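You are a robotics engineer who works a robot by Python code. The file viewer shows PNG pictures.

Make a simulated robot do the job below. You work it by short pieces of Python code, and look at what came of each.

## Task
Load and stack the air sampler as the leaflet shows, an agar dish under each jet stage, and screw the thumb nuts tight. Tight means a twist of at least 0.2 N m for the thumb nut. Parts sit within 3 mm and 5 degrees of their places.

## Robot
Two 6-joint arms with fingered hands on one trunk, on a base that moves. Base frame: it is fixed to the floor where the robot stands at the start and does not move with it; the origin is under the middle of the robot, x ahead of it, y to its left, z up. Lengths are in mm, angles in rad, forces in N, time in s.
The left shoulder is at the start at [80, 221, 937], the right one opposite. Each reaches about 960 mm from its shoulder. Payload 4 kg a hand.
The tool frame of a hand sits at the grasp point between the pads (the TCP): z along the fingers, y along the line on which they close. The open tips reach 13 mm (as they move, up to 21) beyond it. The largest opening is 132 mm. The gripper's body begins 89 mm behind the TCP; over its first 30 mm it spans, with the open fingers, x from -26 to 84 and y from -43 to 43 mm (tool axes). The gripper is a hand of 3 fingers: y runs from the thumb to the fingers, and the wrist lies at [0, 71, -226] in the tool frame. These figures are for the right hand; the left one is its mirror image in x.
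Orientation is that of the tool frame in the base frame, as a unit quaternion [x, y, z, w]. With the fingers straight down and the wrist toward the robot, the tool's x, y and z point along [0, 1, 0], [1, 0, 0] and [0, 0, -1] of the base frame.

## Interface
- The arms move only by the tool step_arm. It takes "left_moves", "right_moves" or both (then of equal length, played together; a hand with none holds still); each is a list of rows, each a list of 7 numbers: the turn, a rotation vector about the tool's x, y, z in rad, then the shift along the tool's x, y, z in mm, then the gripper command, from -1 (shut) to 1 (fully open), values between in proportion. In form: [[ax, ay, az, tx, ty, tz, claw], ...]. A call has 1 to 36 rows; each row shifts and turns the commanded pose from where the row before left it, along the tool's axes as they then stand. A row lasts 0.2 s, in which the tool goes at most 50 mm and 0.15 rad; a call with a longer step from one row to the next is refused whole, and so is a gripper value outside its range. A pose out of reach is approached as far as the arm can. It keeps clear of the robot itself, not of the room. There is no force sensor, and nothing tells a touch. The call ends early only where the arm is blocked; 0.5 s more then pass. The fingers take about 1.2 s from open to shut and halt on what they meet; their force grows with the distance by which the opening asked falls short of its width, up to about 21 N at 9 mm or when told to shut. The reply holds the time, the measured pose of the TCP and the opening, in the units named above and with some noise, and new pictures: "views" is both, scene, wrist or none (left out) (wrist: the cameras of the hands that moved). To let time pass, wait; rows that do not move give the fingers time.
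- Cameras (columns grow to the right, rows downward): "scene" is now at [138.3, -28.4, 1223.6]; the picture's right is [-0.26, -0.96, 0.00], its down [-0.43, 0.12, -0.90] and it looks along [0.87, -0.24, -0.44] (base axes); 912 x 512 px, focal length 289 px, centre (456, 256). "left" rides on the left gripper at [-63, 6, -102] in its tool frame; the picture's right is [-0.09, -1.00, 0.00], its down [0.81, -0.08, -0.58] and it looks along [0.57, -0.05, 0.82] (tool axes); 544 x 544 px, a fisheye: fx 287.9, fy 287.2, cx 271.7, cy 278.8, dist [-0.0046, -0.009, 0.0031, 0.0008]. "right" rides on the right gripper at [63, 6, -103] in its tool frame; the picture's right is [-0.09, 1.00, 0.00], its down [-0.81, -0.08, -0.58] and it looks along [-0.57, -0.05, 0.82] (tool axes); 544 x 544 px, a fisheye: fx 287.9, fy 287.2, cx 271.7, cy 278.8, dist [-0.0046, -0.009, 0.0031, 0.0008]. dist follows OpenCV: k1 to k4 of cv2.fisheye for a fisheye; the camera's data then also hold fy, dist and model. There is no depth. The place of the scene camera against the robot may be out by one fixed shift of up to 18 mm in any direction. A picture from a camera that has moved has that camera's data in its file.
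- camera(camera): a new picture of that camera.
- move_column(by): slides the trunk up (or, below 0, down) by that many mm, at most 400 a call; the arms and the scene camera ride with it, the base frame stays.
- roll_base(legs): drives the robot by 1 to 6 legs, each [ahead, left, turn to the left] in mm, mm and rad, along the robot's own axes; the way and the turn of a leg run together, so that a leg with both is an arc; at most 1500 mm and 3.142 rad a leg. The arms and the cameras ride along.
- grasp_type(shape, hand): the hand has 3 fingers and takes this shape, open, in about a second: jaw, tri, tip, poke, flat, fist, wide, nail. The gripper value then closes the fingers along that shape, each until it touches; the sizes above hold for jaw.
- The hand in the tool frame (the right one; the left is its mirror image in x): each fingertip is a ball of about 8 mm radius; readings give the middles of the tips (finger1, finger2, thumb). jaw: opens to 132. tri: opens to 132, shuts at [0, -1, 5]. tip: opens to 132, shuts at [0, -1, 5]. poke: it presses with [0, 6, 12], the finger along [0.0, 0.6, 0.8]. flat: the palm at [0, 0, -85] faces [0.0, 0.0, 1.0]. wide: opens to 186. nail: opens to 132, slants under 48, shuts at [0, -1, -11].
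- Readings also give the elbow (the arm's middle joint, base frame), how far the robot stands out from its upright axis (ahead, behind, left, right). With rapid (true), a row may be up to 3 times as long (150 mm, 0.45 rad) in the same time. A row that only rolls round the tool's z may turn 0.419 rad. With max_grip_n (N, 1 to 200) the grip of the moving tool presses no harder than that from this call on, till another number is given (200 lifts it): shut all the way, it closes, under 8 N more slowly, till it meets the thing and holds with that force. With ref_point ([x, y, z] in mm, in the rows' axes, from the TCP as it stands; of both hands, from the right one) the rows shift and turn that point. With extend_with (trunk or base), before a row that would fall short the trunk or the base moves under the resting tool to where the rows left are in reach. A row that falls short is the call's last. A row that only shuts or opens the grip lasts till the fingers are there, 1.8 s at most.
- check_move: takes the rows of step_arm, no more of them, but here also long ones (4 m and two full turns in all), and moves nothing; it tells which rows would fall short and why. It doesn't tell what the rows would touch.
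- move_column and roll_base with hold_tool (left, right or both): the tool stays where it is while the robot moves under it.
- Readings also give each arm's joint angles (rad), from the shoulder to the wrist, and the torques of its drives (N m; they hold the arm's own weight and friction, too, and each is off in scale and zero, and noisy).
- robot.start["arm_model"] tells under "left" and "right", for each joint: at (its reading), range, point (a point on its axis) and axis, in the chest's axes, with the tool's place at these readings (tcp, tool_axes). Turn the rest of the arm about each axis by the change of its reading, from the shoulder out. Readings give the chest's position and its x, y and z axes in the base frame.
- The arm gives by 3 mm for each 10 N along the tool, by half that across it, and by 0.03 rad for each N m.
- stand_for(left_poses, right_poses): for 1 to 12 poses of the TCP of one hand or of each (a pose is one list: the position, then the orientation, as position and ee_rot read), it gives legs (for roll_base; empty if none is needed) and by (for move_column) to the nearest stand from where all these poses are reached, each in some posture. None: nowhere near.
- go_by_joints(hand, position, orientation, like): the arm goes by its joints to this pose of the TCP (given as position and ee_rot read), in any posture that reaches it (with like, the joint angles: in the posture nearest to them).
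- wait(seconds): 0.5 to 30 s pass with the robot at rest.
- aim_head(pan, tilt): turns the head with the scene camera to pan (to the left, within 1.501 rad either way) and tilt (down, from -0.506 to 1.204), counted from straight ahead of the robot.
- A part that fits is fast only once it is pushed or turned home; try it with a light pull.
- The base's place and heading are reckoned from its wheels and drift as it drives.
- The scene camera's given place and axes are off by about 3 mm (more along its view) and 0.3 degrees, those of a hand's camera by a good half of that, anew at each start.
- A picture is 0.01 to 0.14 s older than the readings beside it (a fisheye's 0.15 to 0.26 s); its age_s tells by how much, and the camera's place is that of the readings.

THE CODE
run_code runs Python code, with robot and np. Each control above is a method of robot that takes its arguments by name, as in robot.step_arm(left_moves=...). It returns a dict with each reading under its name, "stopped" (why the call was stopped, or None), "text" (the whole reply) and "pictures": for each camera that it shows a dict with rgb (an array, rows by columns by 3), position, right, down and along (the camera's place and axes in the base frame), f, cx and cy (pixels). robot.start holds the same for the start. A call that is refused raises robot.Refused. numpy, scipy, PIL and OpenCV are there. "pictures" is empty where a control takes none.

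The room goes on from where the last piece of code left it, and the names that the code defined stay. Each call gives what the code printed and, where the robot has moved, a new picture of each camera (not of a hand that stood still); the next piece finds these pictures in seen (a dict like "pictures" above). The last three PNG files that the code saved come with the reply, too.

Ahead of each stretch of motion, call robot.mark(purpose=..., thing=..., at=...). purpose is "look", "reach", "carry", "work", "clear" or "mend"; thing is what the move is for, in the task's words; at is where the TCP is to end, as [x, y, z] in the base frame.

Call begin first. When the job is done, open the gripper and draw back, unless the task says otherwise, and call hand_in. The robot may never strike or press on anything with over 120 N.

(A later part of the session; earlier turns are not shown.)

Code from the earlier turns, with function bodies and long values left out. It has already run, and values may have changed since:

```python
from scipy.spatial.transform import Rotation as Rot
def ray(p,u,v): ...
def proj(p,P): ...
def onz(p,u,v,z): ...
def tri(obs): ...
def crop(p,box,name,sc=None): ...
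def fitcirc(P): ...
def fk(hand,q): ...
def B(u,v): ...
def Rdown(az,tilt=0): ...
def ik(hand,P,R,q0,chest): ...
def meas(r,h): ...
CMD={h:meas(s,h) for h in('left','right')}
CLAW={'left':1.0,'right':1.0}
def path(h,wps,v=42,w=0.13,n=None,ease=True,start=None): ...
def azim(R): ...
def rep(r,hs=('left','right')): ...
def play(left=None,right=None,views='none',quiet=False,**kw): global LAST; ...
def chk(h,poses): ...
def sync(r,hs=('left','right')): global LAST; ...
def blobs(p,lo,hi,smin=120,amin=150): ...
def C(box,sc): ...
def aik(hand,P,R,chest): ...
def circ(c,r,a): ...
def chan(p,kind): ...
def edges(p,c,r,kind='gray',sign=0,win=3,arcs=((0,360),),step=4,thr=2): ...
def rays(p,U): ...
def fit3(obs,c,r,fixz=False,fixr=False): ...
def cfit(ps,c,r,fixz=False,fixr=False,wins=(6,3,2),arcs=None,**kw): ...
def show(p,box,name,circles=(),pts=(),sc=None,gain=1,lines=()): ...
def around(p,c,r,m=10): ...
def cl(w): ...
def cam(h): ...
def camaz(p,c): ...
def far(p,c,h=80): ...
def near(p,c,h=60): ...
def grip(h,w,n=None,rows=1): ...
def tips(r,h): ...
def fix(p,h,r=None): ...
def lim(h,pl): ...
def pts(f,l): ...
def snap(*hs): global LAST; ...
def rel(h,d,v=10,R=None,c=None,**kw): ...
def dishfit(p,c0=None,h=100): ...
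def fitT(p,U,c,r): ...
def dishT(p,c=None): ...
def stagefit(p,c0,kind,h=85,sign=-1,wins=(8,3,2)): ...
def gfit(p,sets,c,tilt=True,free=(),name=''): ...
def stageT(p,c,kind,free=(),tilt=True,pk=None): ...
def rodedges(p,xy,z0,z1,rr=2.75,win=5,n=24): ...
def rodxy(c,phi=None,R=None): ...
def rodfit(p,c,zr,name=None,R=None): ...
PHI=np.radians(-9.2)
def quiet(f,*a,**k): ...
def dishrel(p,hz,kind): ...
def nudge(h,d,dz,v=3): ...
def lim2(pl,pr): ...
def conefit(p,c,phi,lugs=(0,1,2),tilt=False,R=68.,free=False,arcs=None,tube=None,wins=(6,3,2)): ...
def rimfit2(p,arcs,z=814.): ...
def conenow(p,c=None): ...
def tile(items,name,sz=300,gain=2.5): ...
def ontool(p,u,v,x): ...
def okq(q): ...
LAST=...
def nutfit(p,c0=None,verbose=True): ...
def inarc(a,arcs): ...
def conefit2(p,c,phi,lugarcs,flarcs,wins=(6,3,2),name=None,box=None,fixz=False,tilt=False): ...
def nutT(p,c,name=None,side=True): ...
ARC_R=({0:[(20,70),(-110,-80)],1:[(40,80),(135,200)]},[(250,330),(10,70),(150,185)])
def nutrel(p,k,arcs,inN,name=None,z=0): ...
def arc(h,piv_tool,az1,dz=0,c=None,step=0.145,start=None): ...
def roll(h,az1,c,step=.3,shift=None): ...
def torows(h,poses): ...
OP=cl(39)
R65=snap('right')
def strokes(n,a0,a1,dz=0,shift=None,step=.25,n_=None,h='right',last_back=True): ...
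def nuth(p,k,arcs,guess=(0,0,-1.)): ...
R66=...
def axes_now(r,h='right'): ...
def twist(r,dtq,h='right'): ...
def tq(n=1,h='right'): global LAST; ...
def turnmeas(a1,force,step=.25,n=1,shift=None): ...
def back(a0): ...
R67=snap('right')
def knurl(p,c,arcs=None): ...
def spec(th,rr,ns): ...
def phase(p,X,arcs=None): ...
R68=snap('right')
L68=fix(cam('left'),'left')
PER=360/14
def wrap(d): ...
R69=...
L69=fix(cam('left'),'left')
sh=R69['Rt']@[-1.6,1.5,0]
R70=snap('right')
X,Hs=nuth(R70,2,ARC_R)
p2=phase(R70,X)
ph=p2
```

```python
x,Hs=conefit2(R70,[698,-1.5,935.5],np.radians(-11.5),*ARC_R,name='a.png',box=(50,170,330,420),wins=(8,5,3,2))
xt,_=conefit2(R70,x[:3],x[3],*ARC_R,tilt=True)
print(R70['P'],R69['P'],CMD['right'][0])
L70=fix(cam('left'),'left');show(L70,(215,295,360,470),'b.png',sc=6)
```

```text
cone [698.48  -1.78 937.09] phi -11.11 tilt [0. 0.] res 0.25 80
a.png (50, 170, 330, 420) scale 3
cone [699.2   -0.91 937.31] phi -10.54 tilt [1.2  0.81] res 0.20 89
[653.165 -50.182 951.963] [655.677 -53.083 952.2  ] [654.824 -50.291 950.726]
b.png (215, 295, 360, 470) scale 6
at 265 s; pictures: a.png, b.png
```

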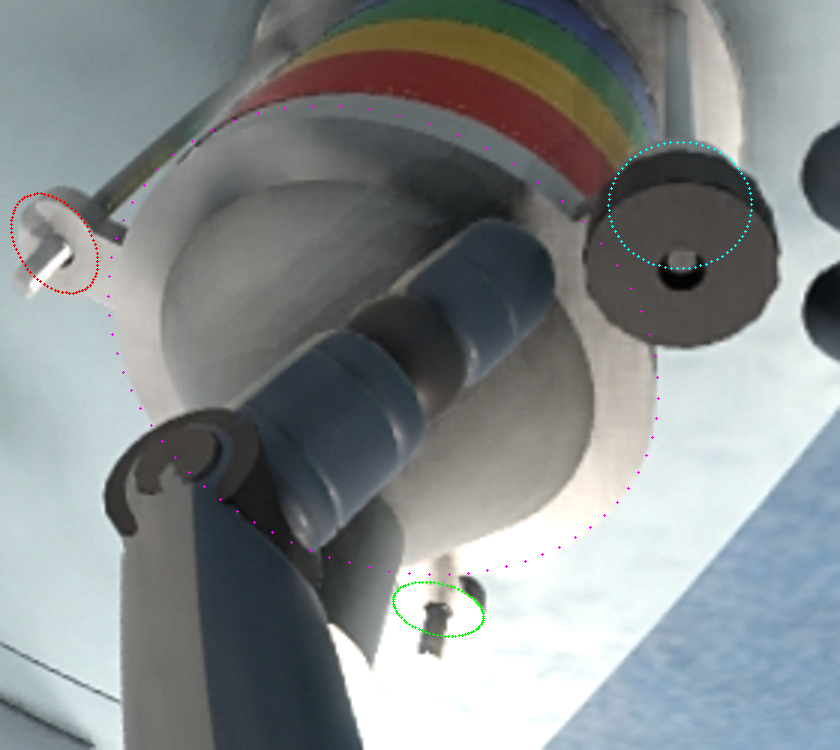

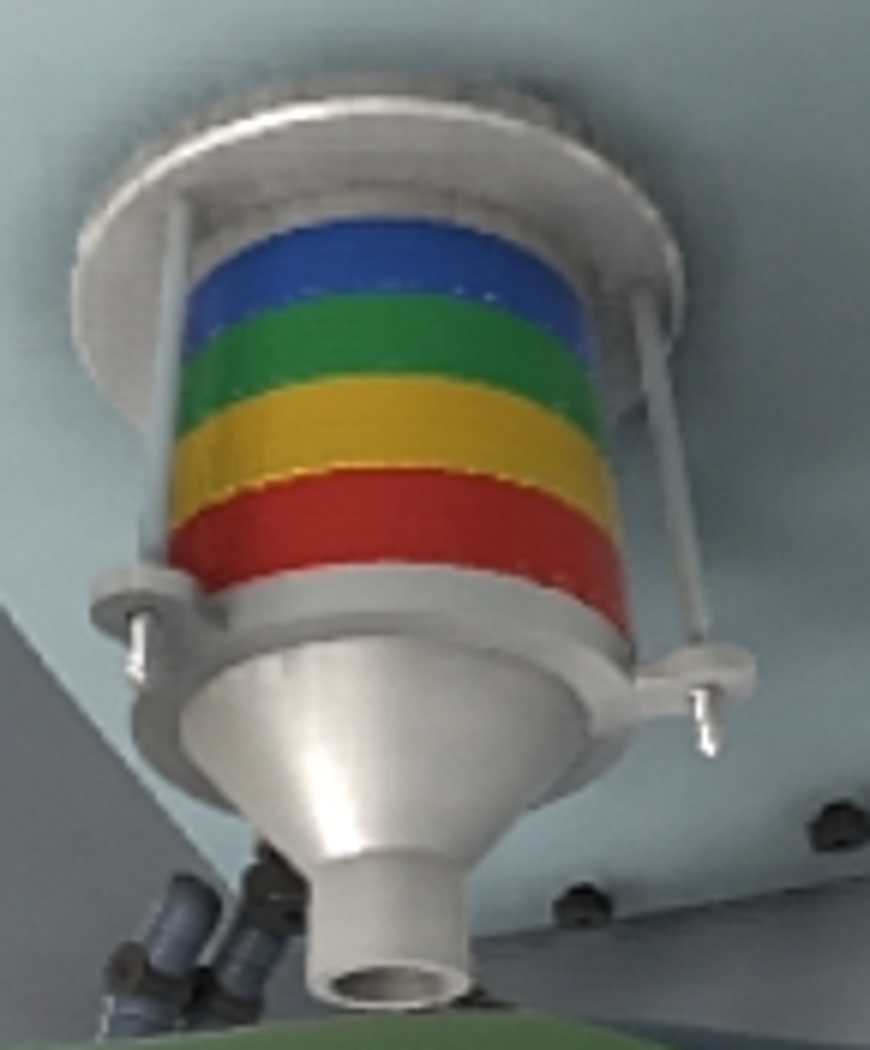

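```python
def nut2(p,guess=(0,0,0),arcs=None,verbose=True):
    c=p['P']+p['Rt']@np.array(guess,float);a=camaz(p,c);arcs=arcs or((a+85,a+275),)
    for w in (9,4,2):
        U=edges(p,c,13.55,kind='gray',sign=1,arcs=arcs,win=w,step=2,thr=1)
        c=fit3([(p,U)],c,13.55,fixr=True,fixz=(w==9))[0]
    th,rr=knurl(p,c,arcs);_,am,ph=spec(th,rr,[14])[0];t=p['Rt'].T@(c-p['P'])
    if verbose: print('t %.0f'%LAST['time'],'nut',c.round(2),'inTool',t.round(2),'phase',ph,'amp',am,len(U))
    return c,t,ph
for p in (R65,R66,R67,R68,R69,R70): c,t,ph=nut2(p,(0,0.5,-.5))
def baseh(p):
    c0=np.array([699.5,-1,814.]);a=camaz(p,c0)
    return quiet(cfit,[p],c0,79.0,kind='gray',sign=-1,arcs=[[(a-10,a+60)]],wins=(5,3,2),fixr=True,fixz=True,step=2)[0]
for i in range(4):
    sh=R70['Rt']@[.5*t[0],.5*(t[1]-.3),0] if np.hypot(t[0],t[1])>1.2 else None
    r=strokes(1,202,110,shift=sh,n_=10,step=.25)
    if r['stopped']: break
    R70=snap('right');c,t,p2=nut2(R70,t);d=wrap(p2-ph);ph=p2;print('   step %.1f'%d)
    if abs(wrap(d+11))>4: break
L70=fix(cam('left'),'left');show(L70,(215,295,360,470),'b.png',sc=6);show(R70,(215,180,335,300),'a.png',[(c,13.55)],sc=8,gain=2)
```

```text
t 265 nut [656.68 -53.24 955.64] inTool [-0.56 -0.65 -2.91] phase 22.3 amp 0.099 95
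t 265 nut [655.5  -53.62 953.12] inTool [ 0.07  0.74 -0.47] phase 22.1 amp 0.113 95
t 265 nut [655.08 -53.4  953.36] inTool [ 0.15  0.81 -1.7 ] phase 11.3 amp 0.115 95
t 265 nut [654.38 -54.03 953.1 ] inTool [-0.28  1.37 -1.17] phase 25.4 amp 0.079 95
t 265 nut [653.76 -53.38 953.9 ] inTool [-0.44  1.88 -1.71] phase 17.2 amp 0.107 95
t 265 nut [653.14 -51.21 952.36] inTool [ 0.95  0.41 -0.4 ] phase 7.0 amp 0.139 95
t 271 nut [651.35 -51.14 952.25] inTool [-1.21  2.17 -0.63] phase 1.3 amp 0.114 95
   step -5.7
b.png (215, 295, 360, 470) scale 6
a.png (215, 180, 335, 300) scale 8
at 271 s; pictures: scene, b.png, a.png
```

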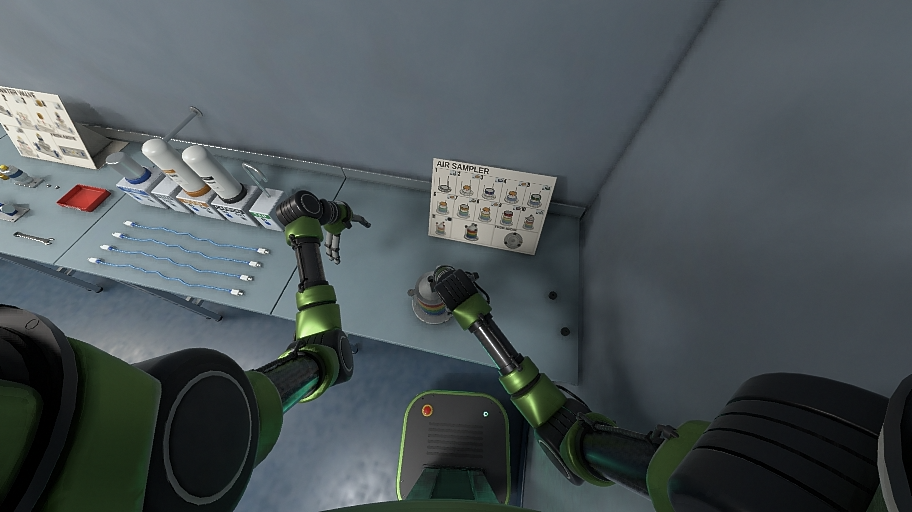

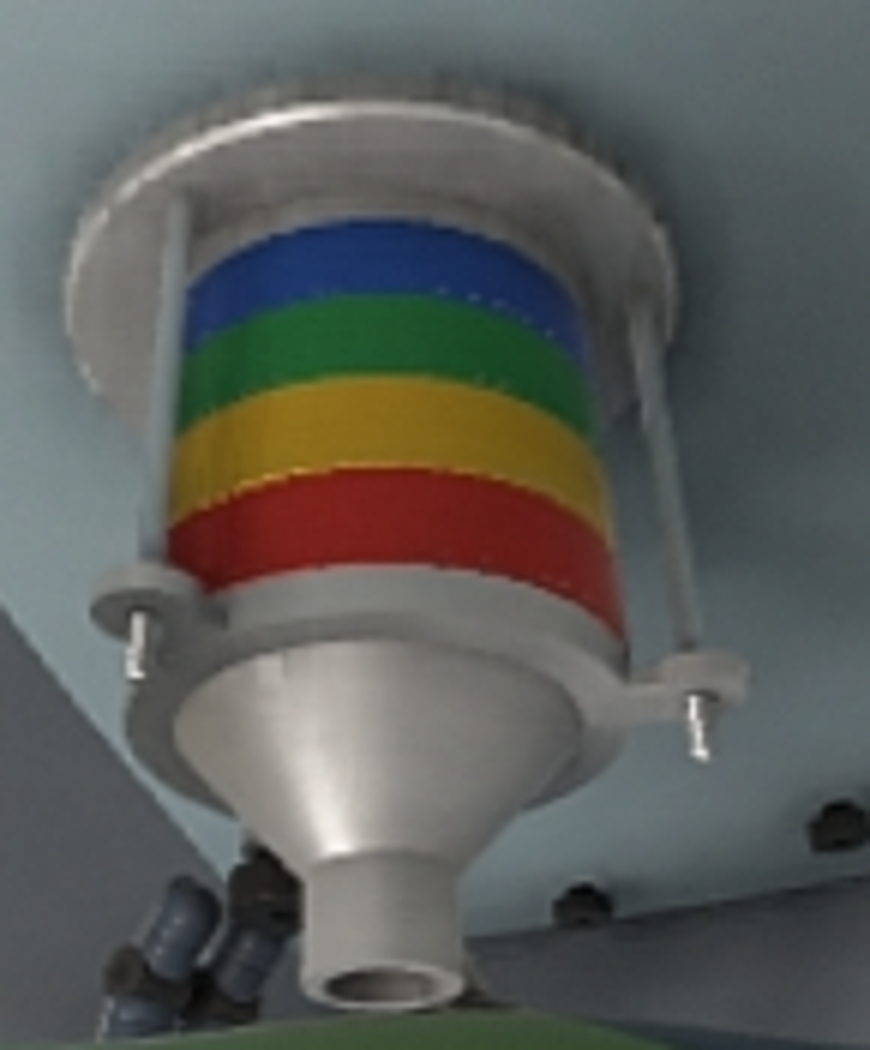

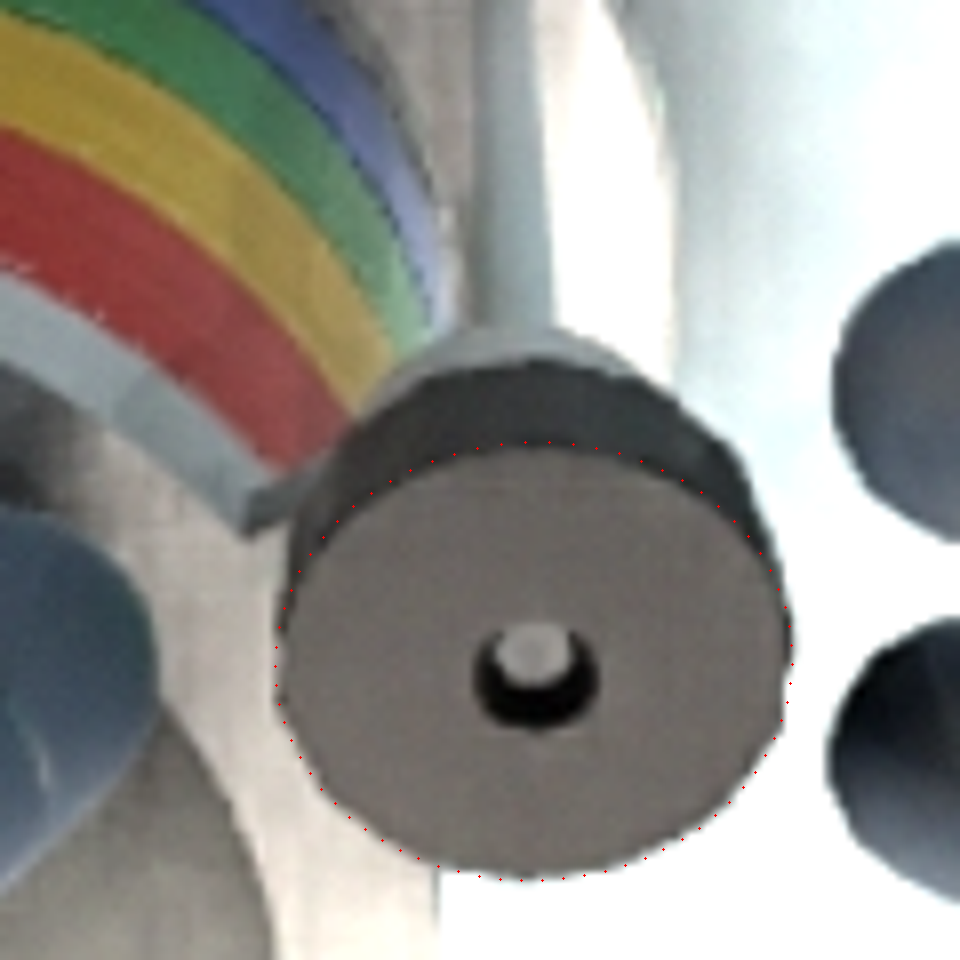

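```python
PIV=np.array([1.4,.7,0])
def pivot_rows(az1,c,step,h='right'):
    P0,R0_=CMD[h];d=np.radians((az1-azim(R0_)+180)%360-180);n=int(np.ceil(abs(d)/step+.5));wt=np.ones(n);wt[0]=.75;wt[-1]=.75;da=d*wt/wt.sum()
    R1=Rot.from_rotvec([0,0,d]).as_matrix()@R0_;CMD[h]=(P0+R0_@PIV-R1@PIV,R1)
    return [[0,0,float(-a),0,0,0,float(c)] for a in da]
def shift_row(d,c,h='right'):
    P0,R0_=CMD[h];CMD[h]=(P0+np.array(d,float),R0_);return [[0,0,0,*map(float,R0_.T@np.array(d,float)),float(c)]]
def grow(c): return [[0,0,0,0,0,0,float(c)]]
def send(rows,force=None):
    global LAST
    kw={} if force is None else dict(max_grip_n=force)
    r=robot.step_arm(right_moves=rows,ref_point=[float(v) for v in PIV],**kw);LAST=r;CLAW['right']=rows[-1][6]
    if r['stopped']: print('STOPPED',r['text'])
    return r
def turn2(a1,force,shift=None,step=.25,n=2):
    keep=CMD['right']
    rows=(shift_row(shift,OP) if shift is not None else [])+grow(-1)+pivot_rows(a1,-1,step)
    try: send(rows,force)
    except robot.Refused as e: CMD['right']=keep;print('refused',e);raise
    t1=tq(n);p1=fix(cam('right'),'right');ft=LAST['right_fingertips']
    send(grow(OP));t0=tq(n);p0=fix(cam('right'),'right')
    M=np.linalg.solve(axes_now(LAST)[4:],(t1-t0)[4:])
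    print('t %.0f'%LAST['time'],'held',t1[4:].round(2),'free',t0[4:].round(2),'twist %.2f'%twist(LAST,t1-t0),'side force ~%.1f N'%(np.hypot(*M[:2])/.23),ft)
    return p1,p0
def back2(a0): return send(pivot_rows(a0,OP,.34))
print(Rot.from_matrix(CMD['right'][1]@Rdown(202).T).as_rotvec())
sh=R70['Rt']@[t[0]-PIV[0],t[1]-PIV[1],0]
p1,p0=turn2(110,10,shift=sh);c0,t0_,ph0=nut2(p0,PIV,arcs=[(camaz(p0,p0['P'])+130,camaz(p0,p0['P'])+270)])
back2(202);R71=snap('right');c,t,p2=nut2(R71,PIV);print('step',wrap(p2-ph));ph=p2;rep(LAST,['right'])
L71=fix(cam('left'),'left');show(L71,(215,295,360,470),'b.png',sc=6)
tile([(p1,(275,250),45),(p0,(275,250),45),(R70,(275,255),45),(R71,(275,255),45)],'a.png',gain=2.5)
```

```text
[ 0.  0. -0.]
t 277 held [ 0.49 -0.47 -0.27] free [-0.37 -0.08 -0.08] twist 0.06 side force ~4.0 N [[11.5, 20.3, 3.8], [-12.7, 11.9, 3.9], [-0.1, -18.3, 3.4]]
t 277 nut [650.39 -52.16 949.8 ] inTool [ 1.53 -1.23  1.04] phase 8.2 amp 0.107 54
t 279 nut [649.25 -50.68 952.23] inTool [ 1.07  0.86 -0.85] phase 12.3 amp 0.105 95
step 11.0
right P [651.9 -51.6 952.2] az 202.6 err [-0.57  -3.164  1.487] [ 0.002 -0.008  0.01 ] w 36.9 q [-0.7  -0.04  0.    1.78 -0.22 -1.06 -2.8 ]
t 279.2 stopped None chest [225.6, -91.3, 1534.9]
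b.png (215, 295, 360, 470) scale 6
at 279 s; pictures: scene, b.png, a.png
```

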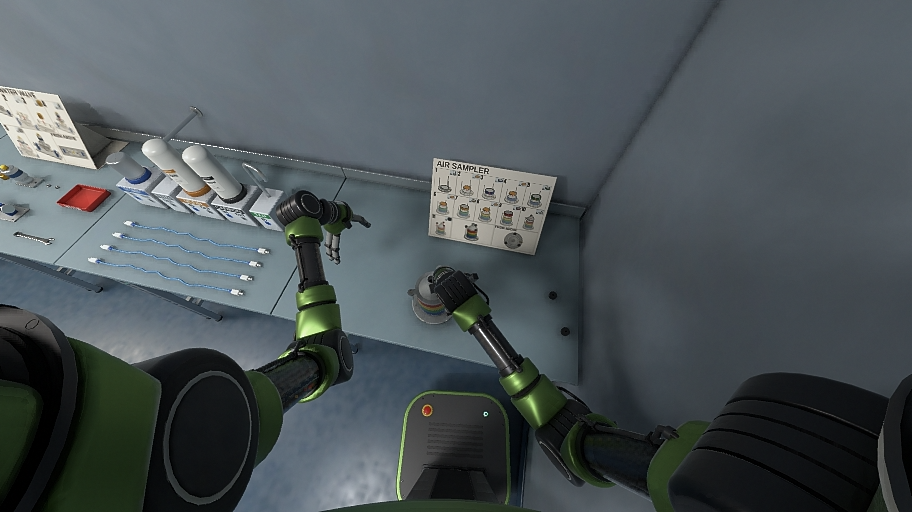

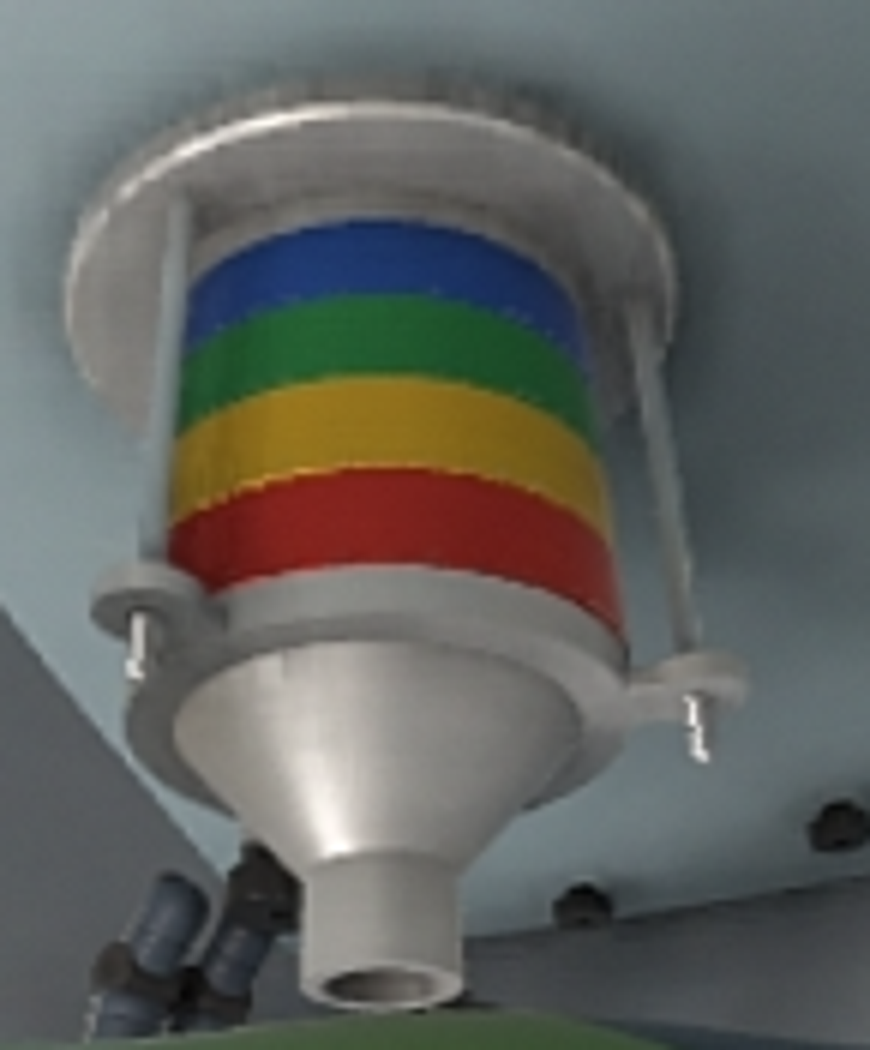

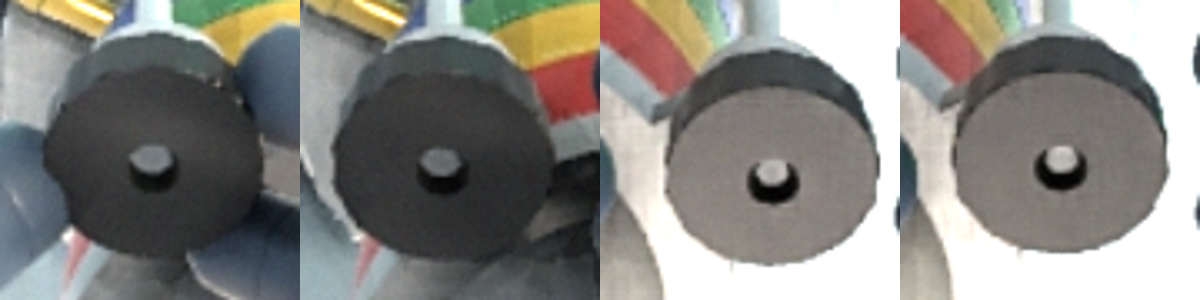

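```python
def stroke2(a0,a1,force,shift=None,n=1,step=.25):
    rows=(shift_row(shift,OP) if shift is not None else [])
    for i in range(n):
        rows+=grow(-1)+pivot_rows(a1,-1,step)+grow(OP)+pivot_rows(a0,OP,.34)
    return send(rows,force)
for i in range(4):
    r=stroke2(202,110,10,shift=[0,0,-.8] if i==0 else None)
    if r['stopped']: break
    R72=snap('right');c,t,p2=nut2(R72,t);d=wrap(p2-ph);ph=p2;print('   step %.1f'%d)
    if abs(wrap(d+13.5))>4: break
L72=fix(cam('left'),'left');show(L72,(215,295,360,470),'b.png',sc=6);show(R72,(215,180,335,300),'a.png',[(c,13.55)],sc=8,gain=2)
```

```text
t 285 nut [648.9  -51.37 951.95] inTool [ 1.35  1.82 -0.53] phase 4.6 amp 0.103 95
   step -7.7
b.png (215, 295, 360, 470) scale 6
a.png (215, 180, 335, 300) scale 8
at 285 s; pictures: scene, b.png, a.png
```

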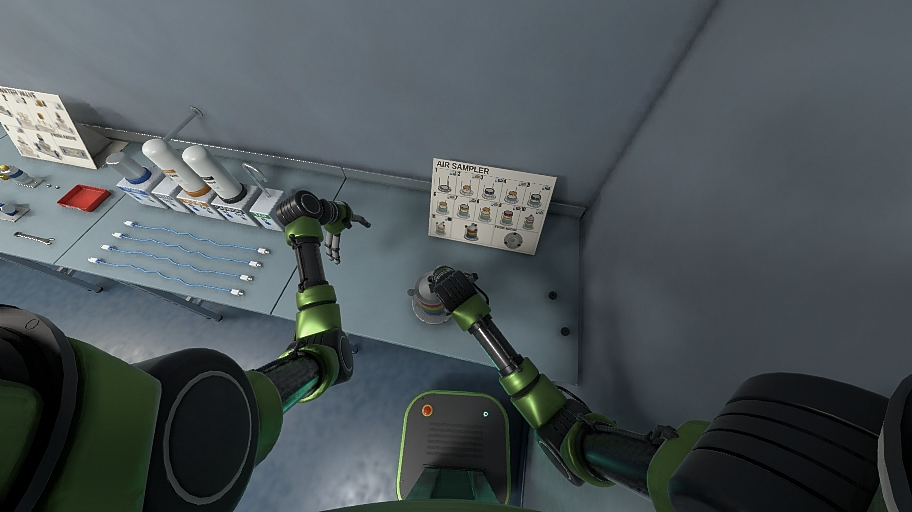

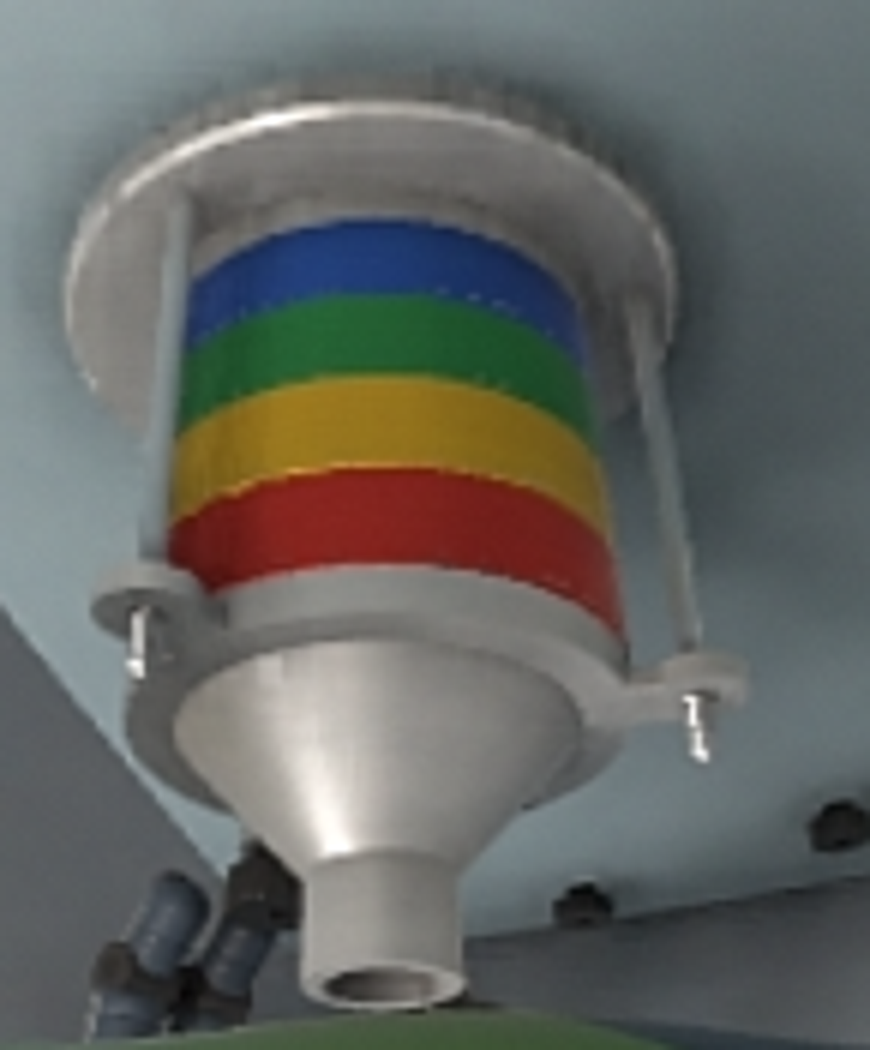

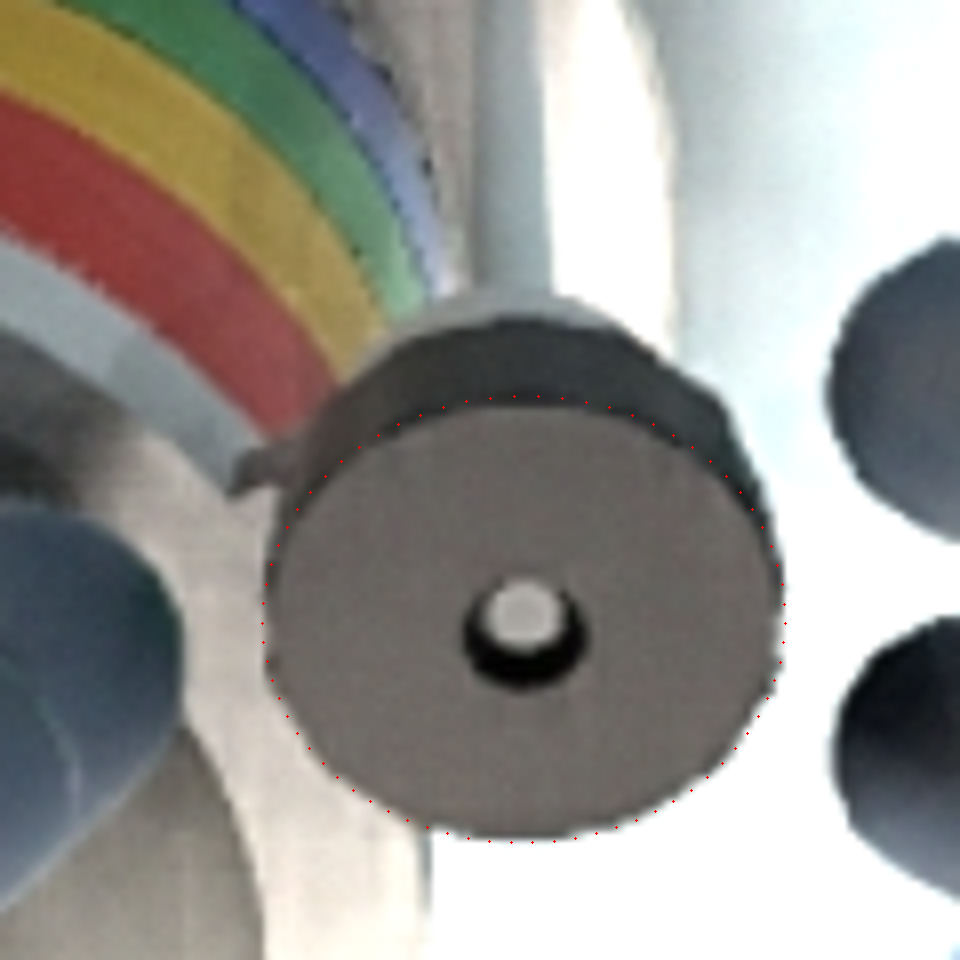

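```python
def tipdepth(p,c):
    O=np.array(p['position']);ct,rt=quiet(cfit,[p],c-[0,0,2],2.0,kind='gray',sign=-1,wins=(3,2),fixz=True,step=10,arcs=[far(p,c,110)])
    ch,_=quiet(cfit,[p],c,3.15,kind='gray',sign=1,wins=(2,2),fixz=True,fixr=True,step=10,arcs=[far(p,c,110)])
    d=ct-O;tt=((ch-O)[:2]@d[:2])/(d[:2]@d[:2]);dep=ch[2]-(O+d*tt)[2];print('   tip %.2f below top (r %.2f)'%(dep,rt));return dep
for p in (R66,R67,R68,R69,R70,R71,R72): tipdepth(p,nut2(p,(0,1,-.5),verbose=False)[0])
for i in range(4):
    r=stroke2(202,110,10,shift=[0,0,-.5] if i==2 else None)
    if r['stopped']: break
    R73=snap('right');c,t,p2=nut2(R73,t);d=wrap(p2-ph);ph=p2;print('   step %.1f'%d);tipdepth(R73,c)
    if abs(wrap(d+7.5))>3.5: break
L73=fix(cam('left'),'left');show(L73,(215,295,360,470),'b.png',sc=6);show(R73,(215,180,335,300),'a.png',[(c,13.55)],sc=8,gain=2)
```

```text
tip 3.17 below top (r 1.76)
   tip 2.96 below top (r 1.59)
   tip 3.17 below top (r 1.83)
   tip 2.74 below top (r 1.89)
   tip 2.51 below top (r 1.88)
   tip 2.32 below top (r 1.90)
   tip 2.19 below top (r 1.93)
t 291 nut [646.94 -50.48 952.08] inTool [-0.99  2.21 -0.37] phase 24.3 amp 0.11 95
   step -6.0
   tip 2.03 below top (r 1.92)
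t 297 nut [647.88 -51.24 952.14] inTool [-1.91  2.81 -0.93] phase 21.2 amp 0.111 95
   step -3.1
   tip 1.89 below top (r 1.98)
b.png (215, 295, 360, 470) scale 6
a.png (215, 180, 335, 300) scale 8
at 297 s; pictures: scene, b.png, a.png
```

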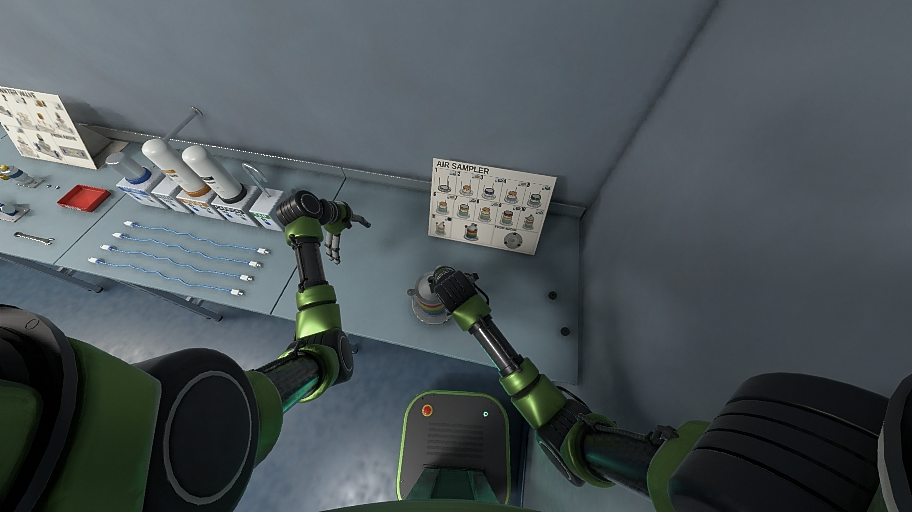

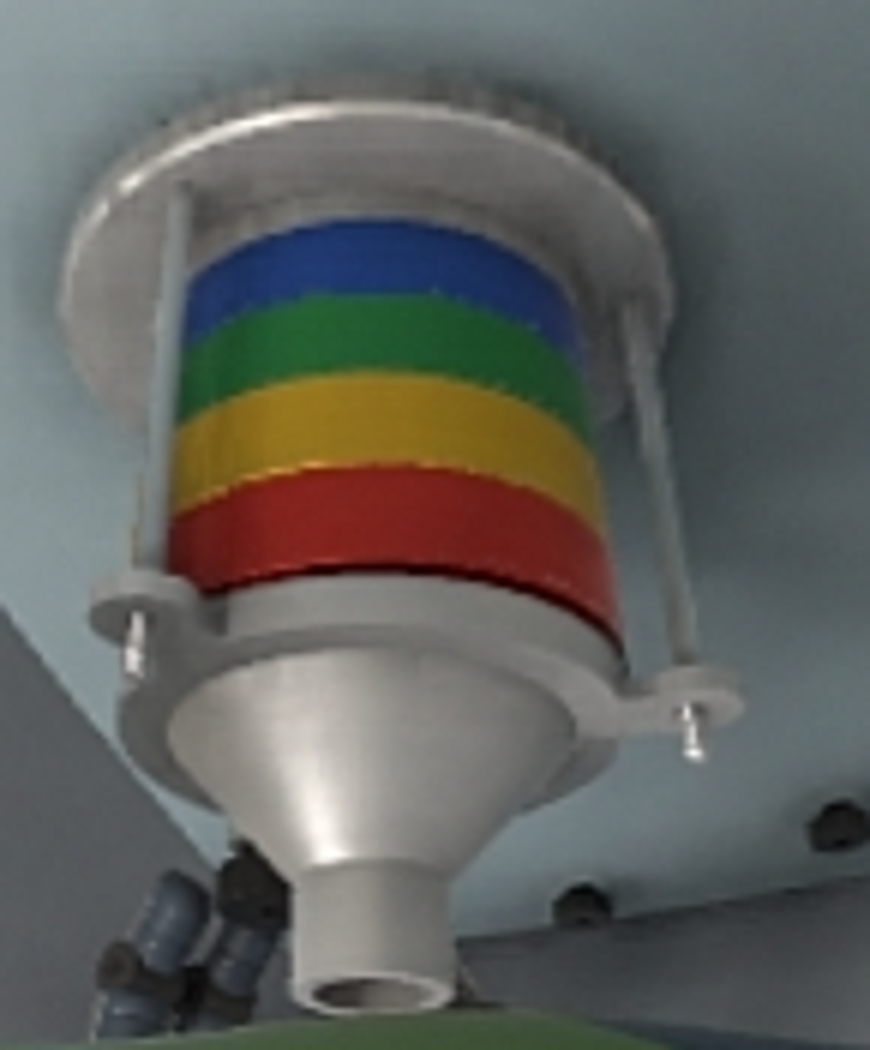

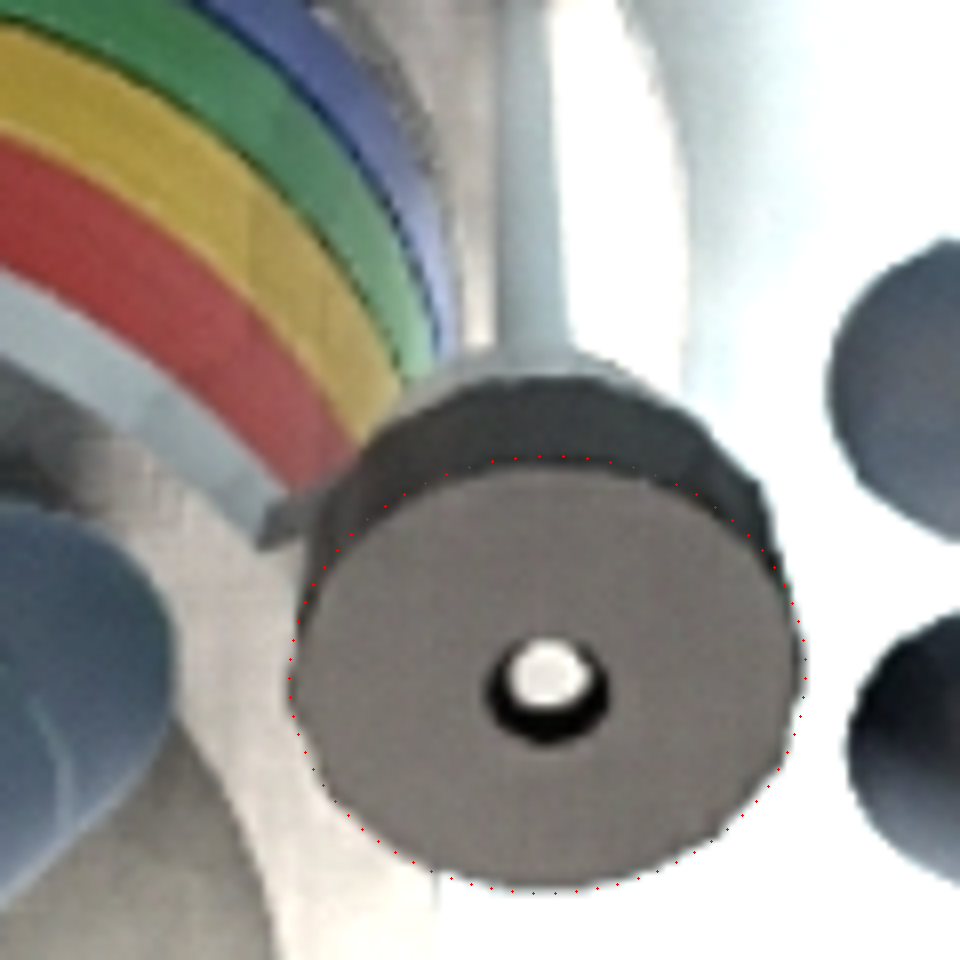

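```python
import inspect
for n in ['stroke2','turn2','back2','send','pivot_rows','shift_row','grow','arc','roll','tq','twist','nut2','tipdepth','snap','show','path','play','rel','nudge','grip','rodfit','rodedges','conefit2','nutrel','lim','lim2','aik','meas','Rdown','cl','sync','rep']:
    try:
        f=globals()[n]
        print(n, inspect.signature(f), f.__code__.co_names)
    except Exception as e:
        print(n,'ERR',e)
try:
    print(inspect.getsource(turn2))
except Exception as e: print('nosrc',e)
print(CMD, CLAW, PIV, OP)
pL=snap('left'); pR=snap('right'); pS=robot.camera(camera='scene')['pictures']['scene']
from PIL import Image
Image.fromarray(pS['rgb']).save('s.png')
Image.fromarray(pR['rgb']).resize((1088,1088),Image.BICUBIC).save('r.png')
Image.fromarray(pL['rgb']).resize((1088,1088),Image.BICUBIC).save('l.png')
```

```text
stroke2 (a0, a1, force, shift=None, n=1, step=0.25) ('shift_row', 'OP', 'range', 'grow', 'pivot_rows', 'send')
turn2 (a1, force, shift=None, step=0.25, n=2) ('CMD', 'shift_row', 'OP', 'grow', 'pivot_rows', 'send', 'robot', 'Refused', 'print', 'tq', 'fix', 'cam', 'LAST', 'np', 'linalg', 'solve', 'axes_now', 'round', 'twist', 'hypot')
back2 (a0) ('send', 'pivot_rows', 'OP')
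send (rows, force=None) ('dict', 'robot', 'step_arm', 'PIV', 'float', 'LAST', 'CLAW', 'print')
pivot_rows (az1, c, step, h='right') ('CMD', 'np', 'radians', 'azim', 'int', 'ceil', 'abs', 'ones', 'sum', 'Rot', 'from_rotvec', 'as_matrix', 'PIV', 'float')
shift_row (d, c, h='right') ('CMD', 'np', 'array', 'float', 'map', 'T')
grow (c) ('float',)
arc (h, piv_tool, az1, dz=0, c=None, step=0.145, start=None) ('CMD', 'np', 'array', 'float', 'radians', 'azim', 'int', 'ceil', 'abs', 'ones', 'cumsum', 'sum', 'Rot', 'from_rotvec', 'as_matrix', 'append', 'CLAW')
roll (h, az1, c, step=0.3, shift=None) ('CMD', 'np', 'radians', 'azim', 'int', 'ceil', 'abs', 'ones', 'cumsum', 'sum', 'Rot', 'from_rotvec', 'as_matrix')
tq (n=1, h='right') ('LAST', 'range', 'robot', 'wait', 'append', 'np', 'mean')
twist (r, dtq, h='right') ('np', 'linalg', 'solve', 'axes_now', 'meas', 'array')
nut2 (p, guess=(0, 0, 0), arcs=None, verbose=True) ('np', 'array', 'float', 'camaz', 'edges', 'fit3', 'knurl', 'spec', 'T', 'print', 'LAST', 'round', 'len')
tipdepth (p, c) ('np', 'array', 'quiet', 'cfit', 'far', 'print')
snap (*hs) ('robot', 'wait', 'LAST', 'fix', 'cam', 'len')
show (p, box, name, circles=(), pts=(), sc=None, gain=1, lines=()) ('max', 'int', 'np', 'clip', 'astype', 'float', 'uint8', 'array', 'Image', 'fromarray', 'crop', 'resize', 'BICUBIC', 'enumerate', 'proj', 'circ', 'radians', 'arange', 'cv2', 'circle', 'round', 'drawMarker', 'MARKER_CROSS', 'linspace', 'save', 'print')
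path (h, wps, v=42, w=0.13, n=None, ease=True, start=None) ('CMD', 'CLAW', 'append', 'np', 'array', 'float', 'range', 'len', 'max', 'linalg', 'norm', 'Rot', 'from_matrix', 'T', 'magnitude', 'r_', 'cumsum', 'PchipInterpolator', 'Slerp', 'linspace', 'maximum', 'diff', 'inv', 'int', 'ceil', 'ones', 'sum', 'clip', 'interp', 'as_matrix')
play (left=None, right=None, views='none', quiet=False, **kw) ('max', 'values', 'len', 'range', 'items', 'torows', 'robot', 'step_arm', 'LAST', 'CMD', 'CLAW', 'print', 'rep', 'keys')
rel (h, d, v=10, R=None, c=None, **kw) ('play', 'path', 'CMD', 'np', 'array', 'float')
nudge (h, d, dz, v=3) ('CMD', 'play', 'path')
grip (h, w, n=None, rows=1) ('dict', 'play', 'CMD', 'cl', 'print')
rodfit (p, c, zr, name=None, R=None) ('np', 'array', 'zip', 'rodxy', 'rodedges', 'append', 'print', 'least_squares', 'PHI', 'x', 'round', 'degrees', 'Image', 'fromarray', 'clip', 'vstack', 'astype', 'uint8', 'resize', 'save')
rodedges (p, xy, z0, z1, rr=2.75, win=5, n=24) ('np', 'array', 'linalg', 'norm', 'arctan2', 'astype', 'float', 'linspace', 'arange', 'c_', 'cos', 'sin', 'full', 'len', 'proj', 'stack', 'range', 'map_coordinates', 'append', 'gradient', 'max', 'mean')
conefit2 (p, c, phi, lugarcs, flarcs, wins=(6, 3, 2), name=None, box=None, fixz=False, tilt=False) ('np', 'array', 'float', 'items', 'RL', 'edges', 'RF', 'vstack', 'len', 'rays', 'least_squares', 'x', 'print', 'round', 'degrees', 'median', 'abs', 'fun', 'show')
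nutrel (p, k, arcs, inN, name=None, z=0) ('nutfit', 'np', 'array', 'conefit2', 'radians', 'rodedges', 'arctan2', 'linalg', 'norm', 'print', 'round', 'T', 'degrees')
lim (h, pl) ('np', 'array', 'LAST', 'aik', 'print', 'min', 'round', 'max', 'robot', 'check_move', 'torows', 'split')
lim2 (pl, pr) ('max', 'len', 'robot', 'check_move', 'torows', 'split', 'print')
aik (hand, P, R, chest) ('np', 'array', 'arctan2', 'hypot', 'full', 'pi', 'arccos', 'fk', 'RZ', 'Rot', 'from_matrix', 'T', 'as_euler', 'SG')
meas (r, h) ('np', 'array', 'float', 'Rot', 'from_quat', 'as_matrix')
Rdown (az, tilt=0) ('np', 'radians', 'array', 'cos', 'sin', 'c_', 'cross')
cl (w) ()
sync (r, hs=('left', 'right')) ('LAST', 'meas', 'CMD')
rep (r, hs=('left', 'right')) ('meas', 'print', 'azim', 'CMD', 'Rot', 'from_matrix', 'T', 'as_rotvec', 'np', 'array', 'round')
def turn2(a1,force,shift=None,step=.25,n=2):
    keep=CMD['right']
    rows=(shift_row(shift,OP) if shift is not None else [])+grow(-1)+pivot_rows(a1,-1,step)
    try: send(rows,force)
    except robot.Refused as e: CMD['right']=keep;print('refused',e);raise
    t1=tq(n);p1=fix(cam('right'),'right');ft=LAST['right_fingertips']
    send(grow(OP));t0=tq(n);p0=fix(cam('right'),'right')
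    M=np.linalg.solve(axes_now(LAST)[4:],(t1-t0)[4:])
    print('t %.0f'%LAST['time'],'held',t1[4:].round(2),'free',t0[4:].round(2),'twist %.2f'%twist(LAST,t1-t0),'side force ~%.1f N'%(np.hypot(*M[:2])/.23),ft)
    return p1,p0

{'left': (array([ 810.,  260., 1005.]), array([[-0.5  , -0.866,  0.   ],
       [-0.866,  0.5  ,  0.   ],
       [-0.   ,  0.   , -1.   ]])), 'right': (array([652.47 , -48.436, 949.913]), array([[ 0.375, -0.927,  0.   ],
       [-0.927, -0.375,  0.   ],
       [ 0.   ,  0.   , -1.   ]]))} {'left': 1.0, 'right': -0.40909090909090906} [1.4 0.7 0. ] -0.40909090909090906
at 298 s; pictures: scene, s.png, r.png, l.png
```

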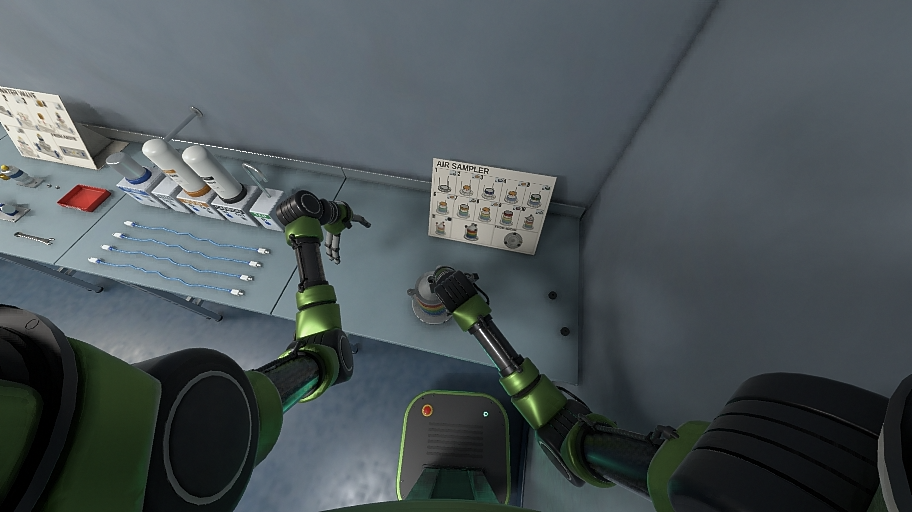

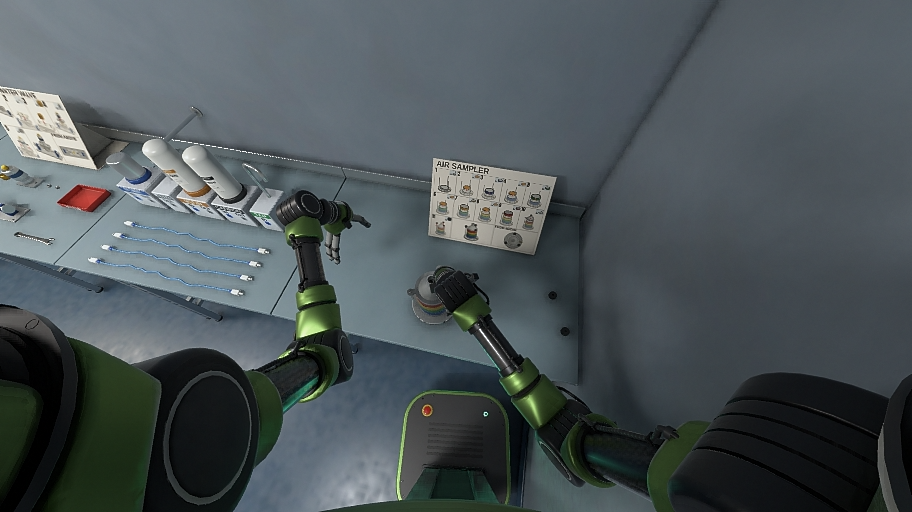

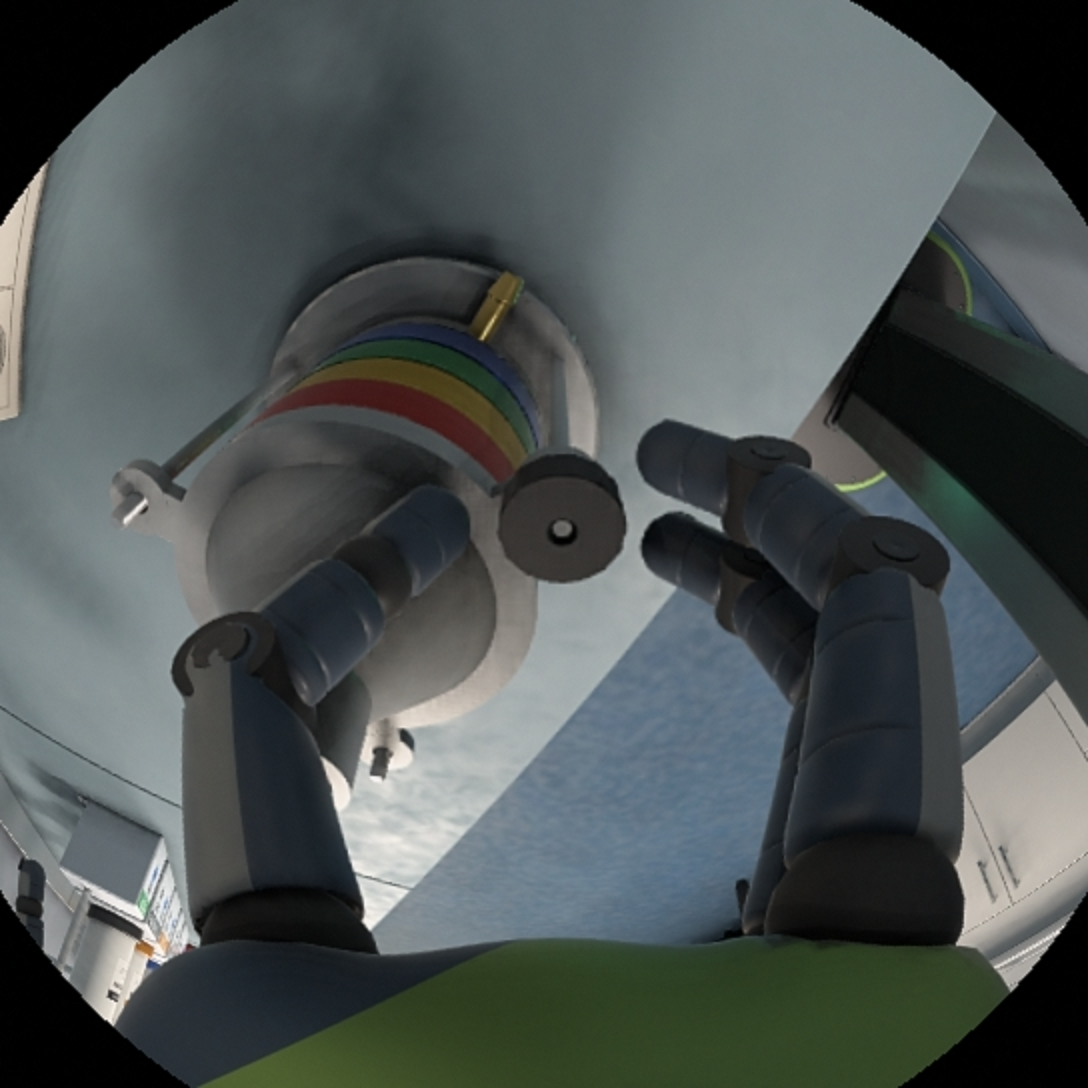

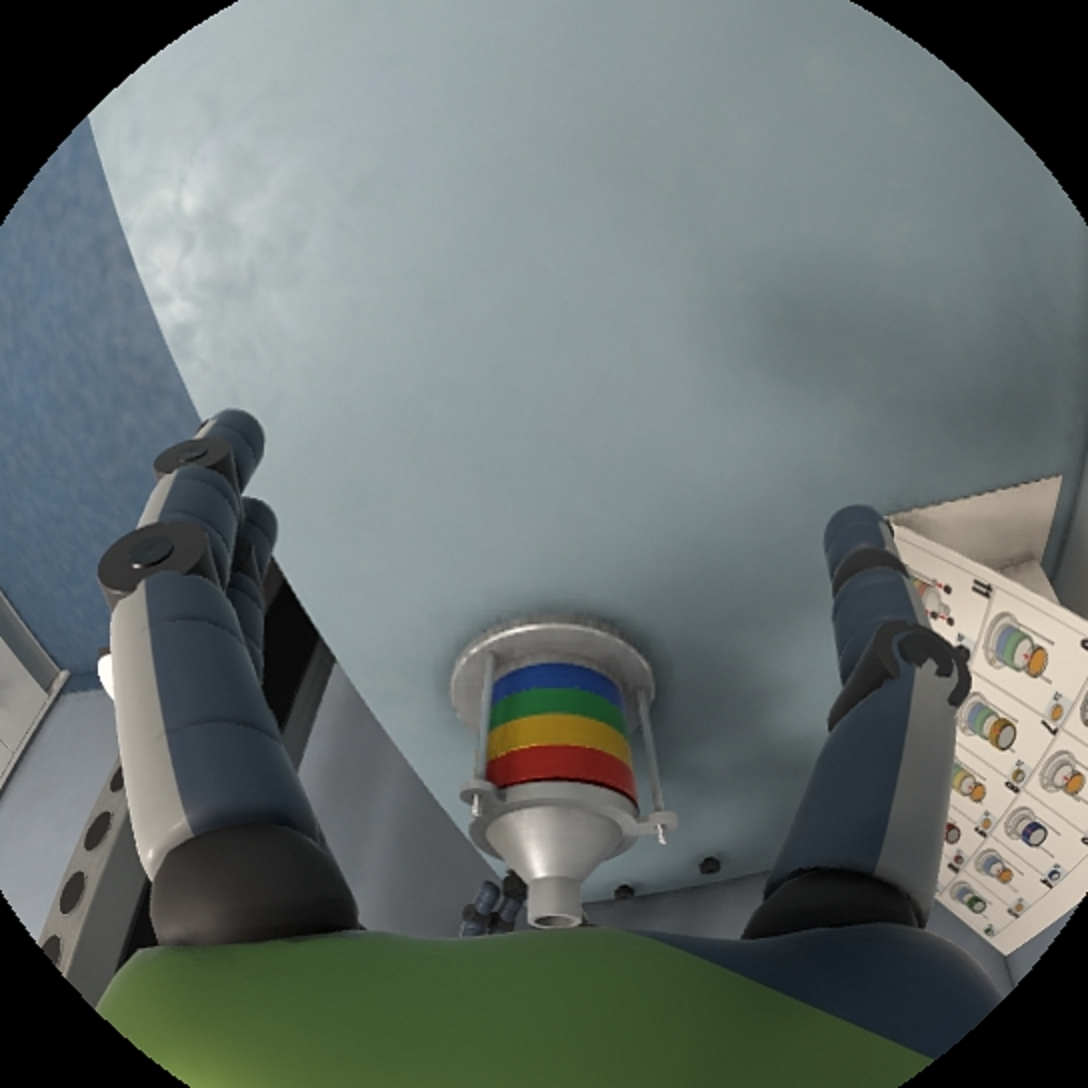

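```python
print(ARC_R, PHI if 'PHI' in globals() else None)
show(pL,(215,295,360,470),'a.png',sc=7)
```

```text
({0: [(20, 70), (-110, -80)], 1: [(40, 80), (135, 200)]}, [(250, 330), (10, 70), (150, 185)]) -0.16057029118347832
a.png (215, 295, 360, 470) scale 7
at 298 s; pictures: a.png
```

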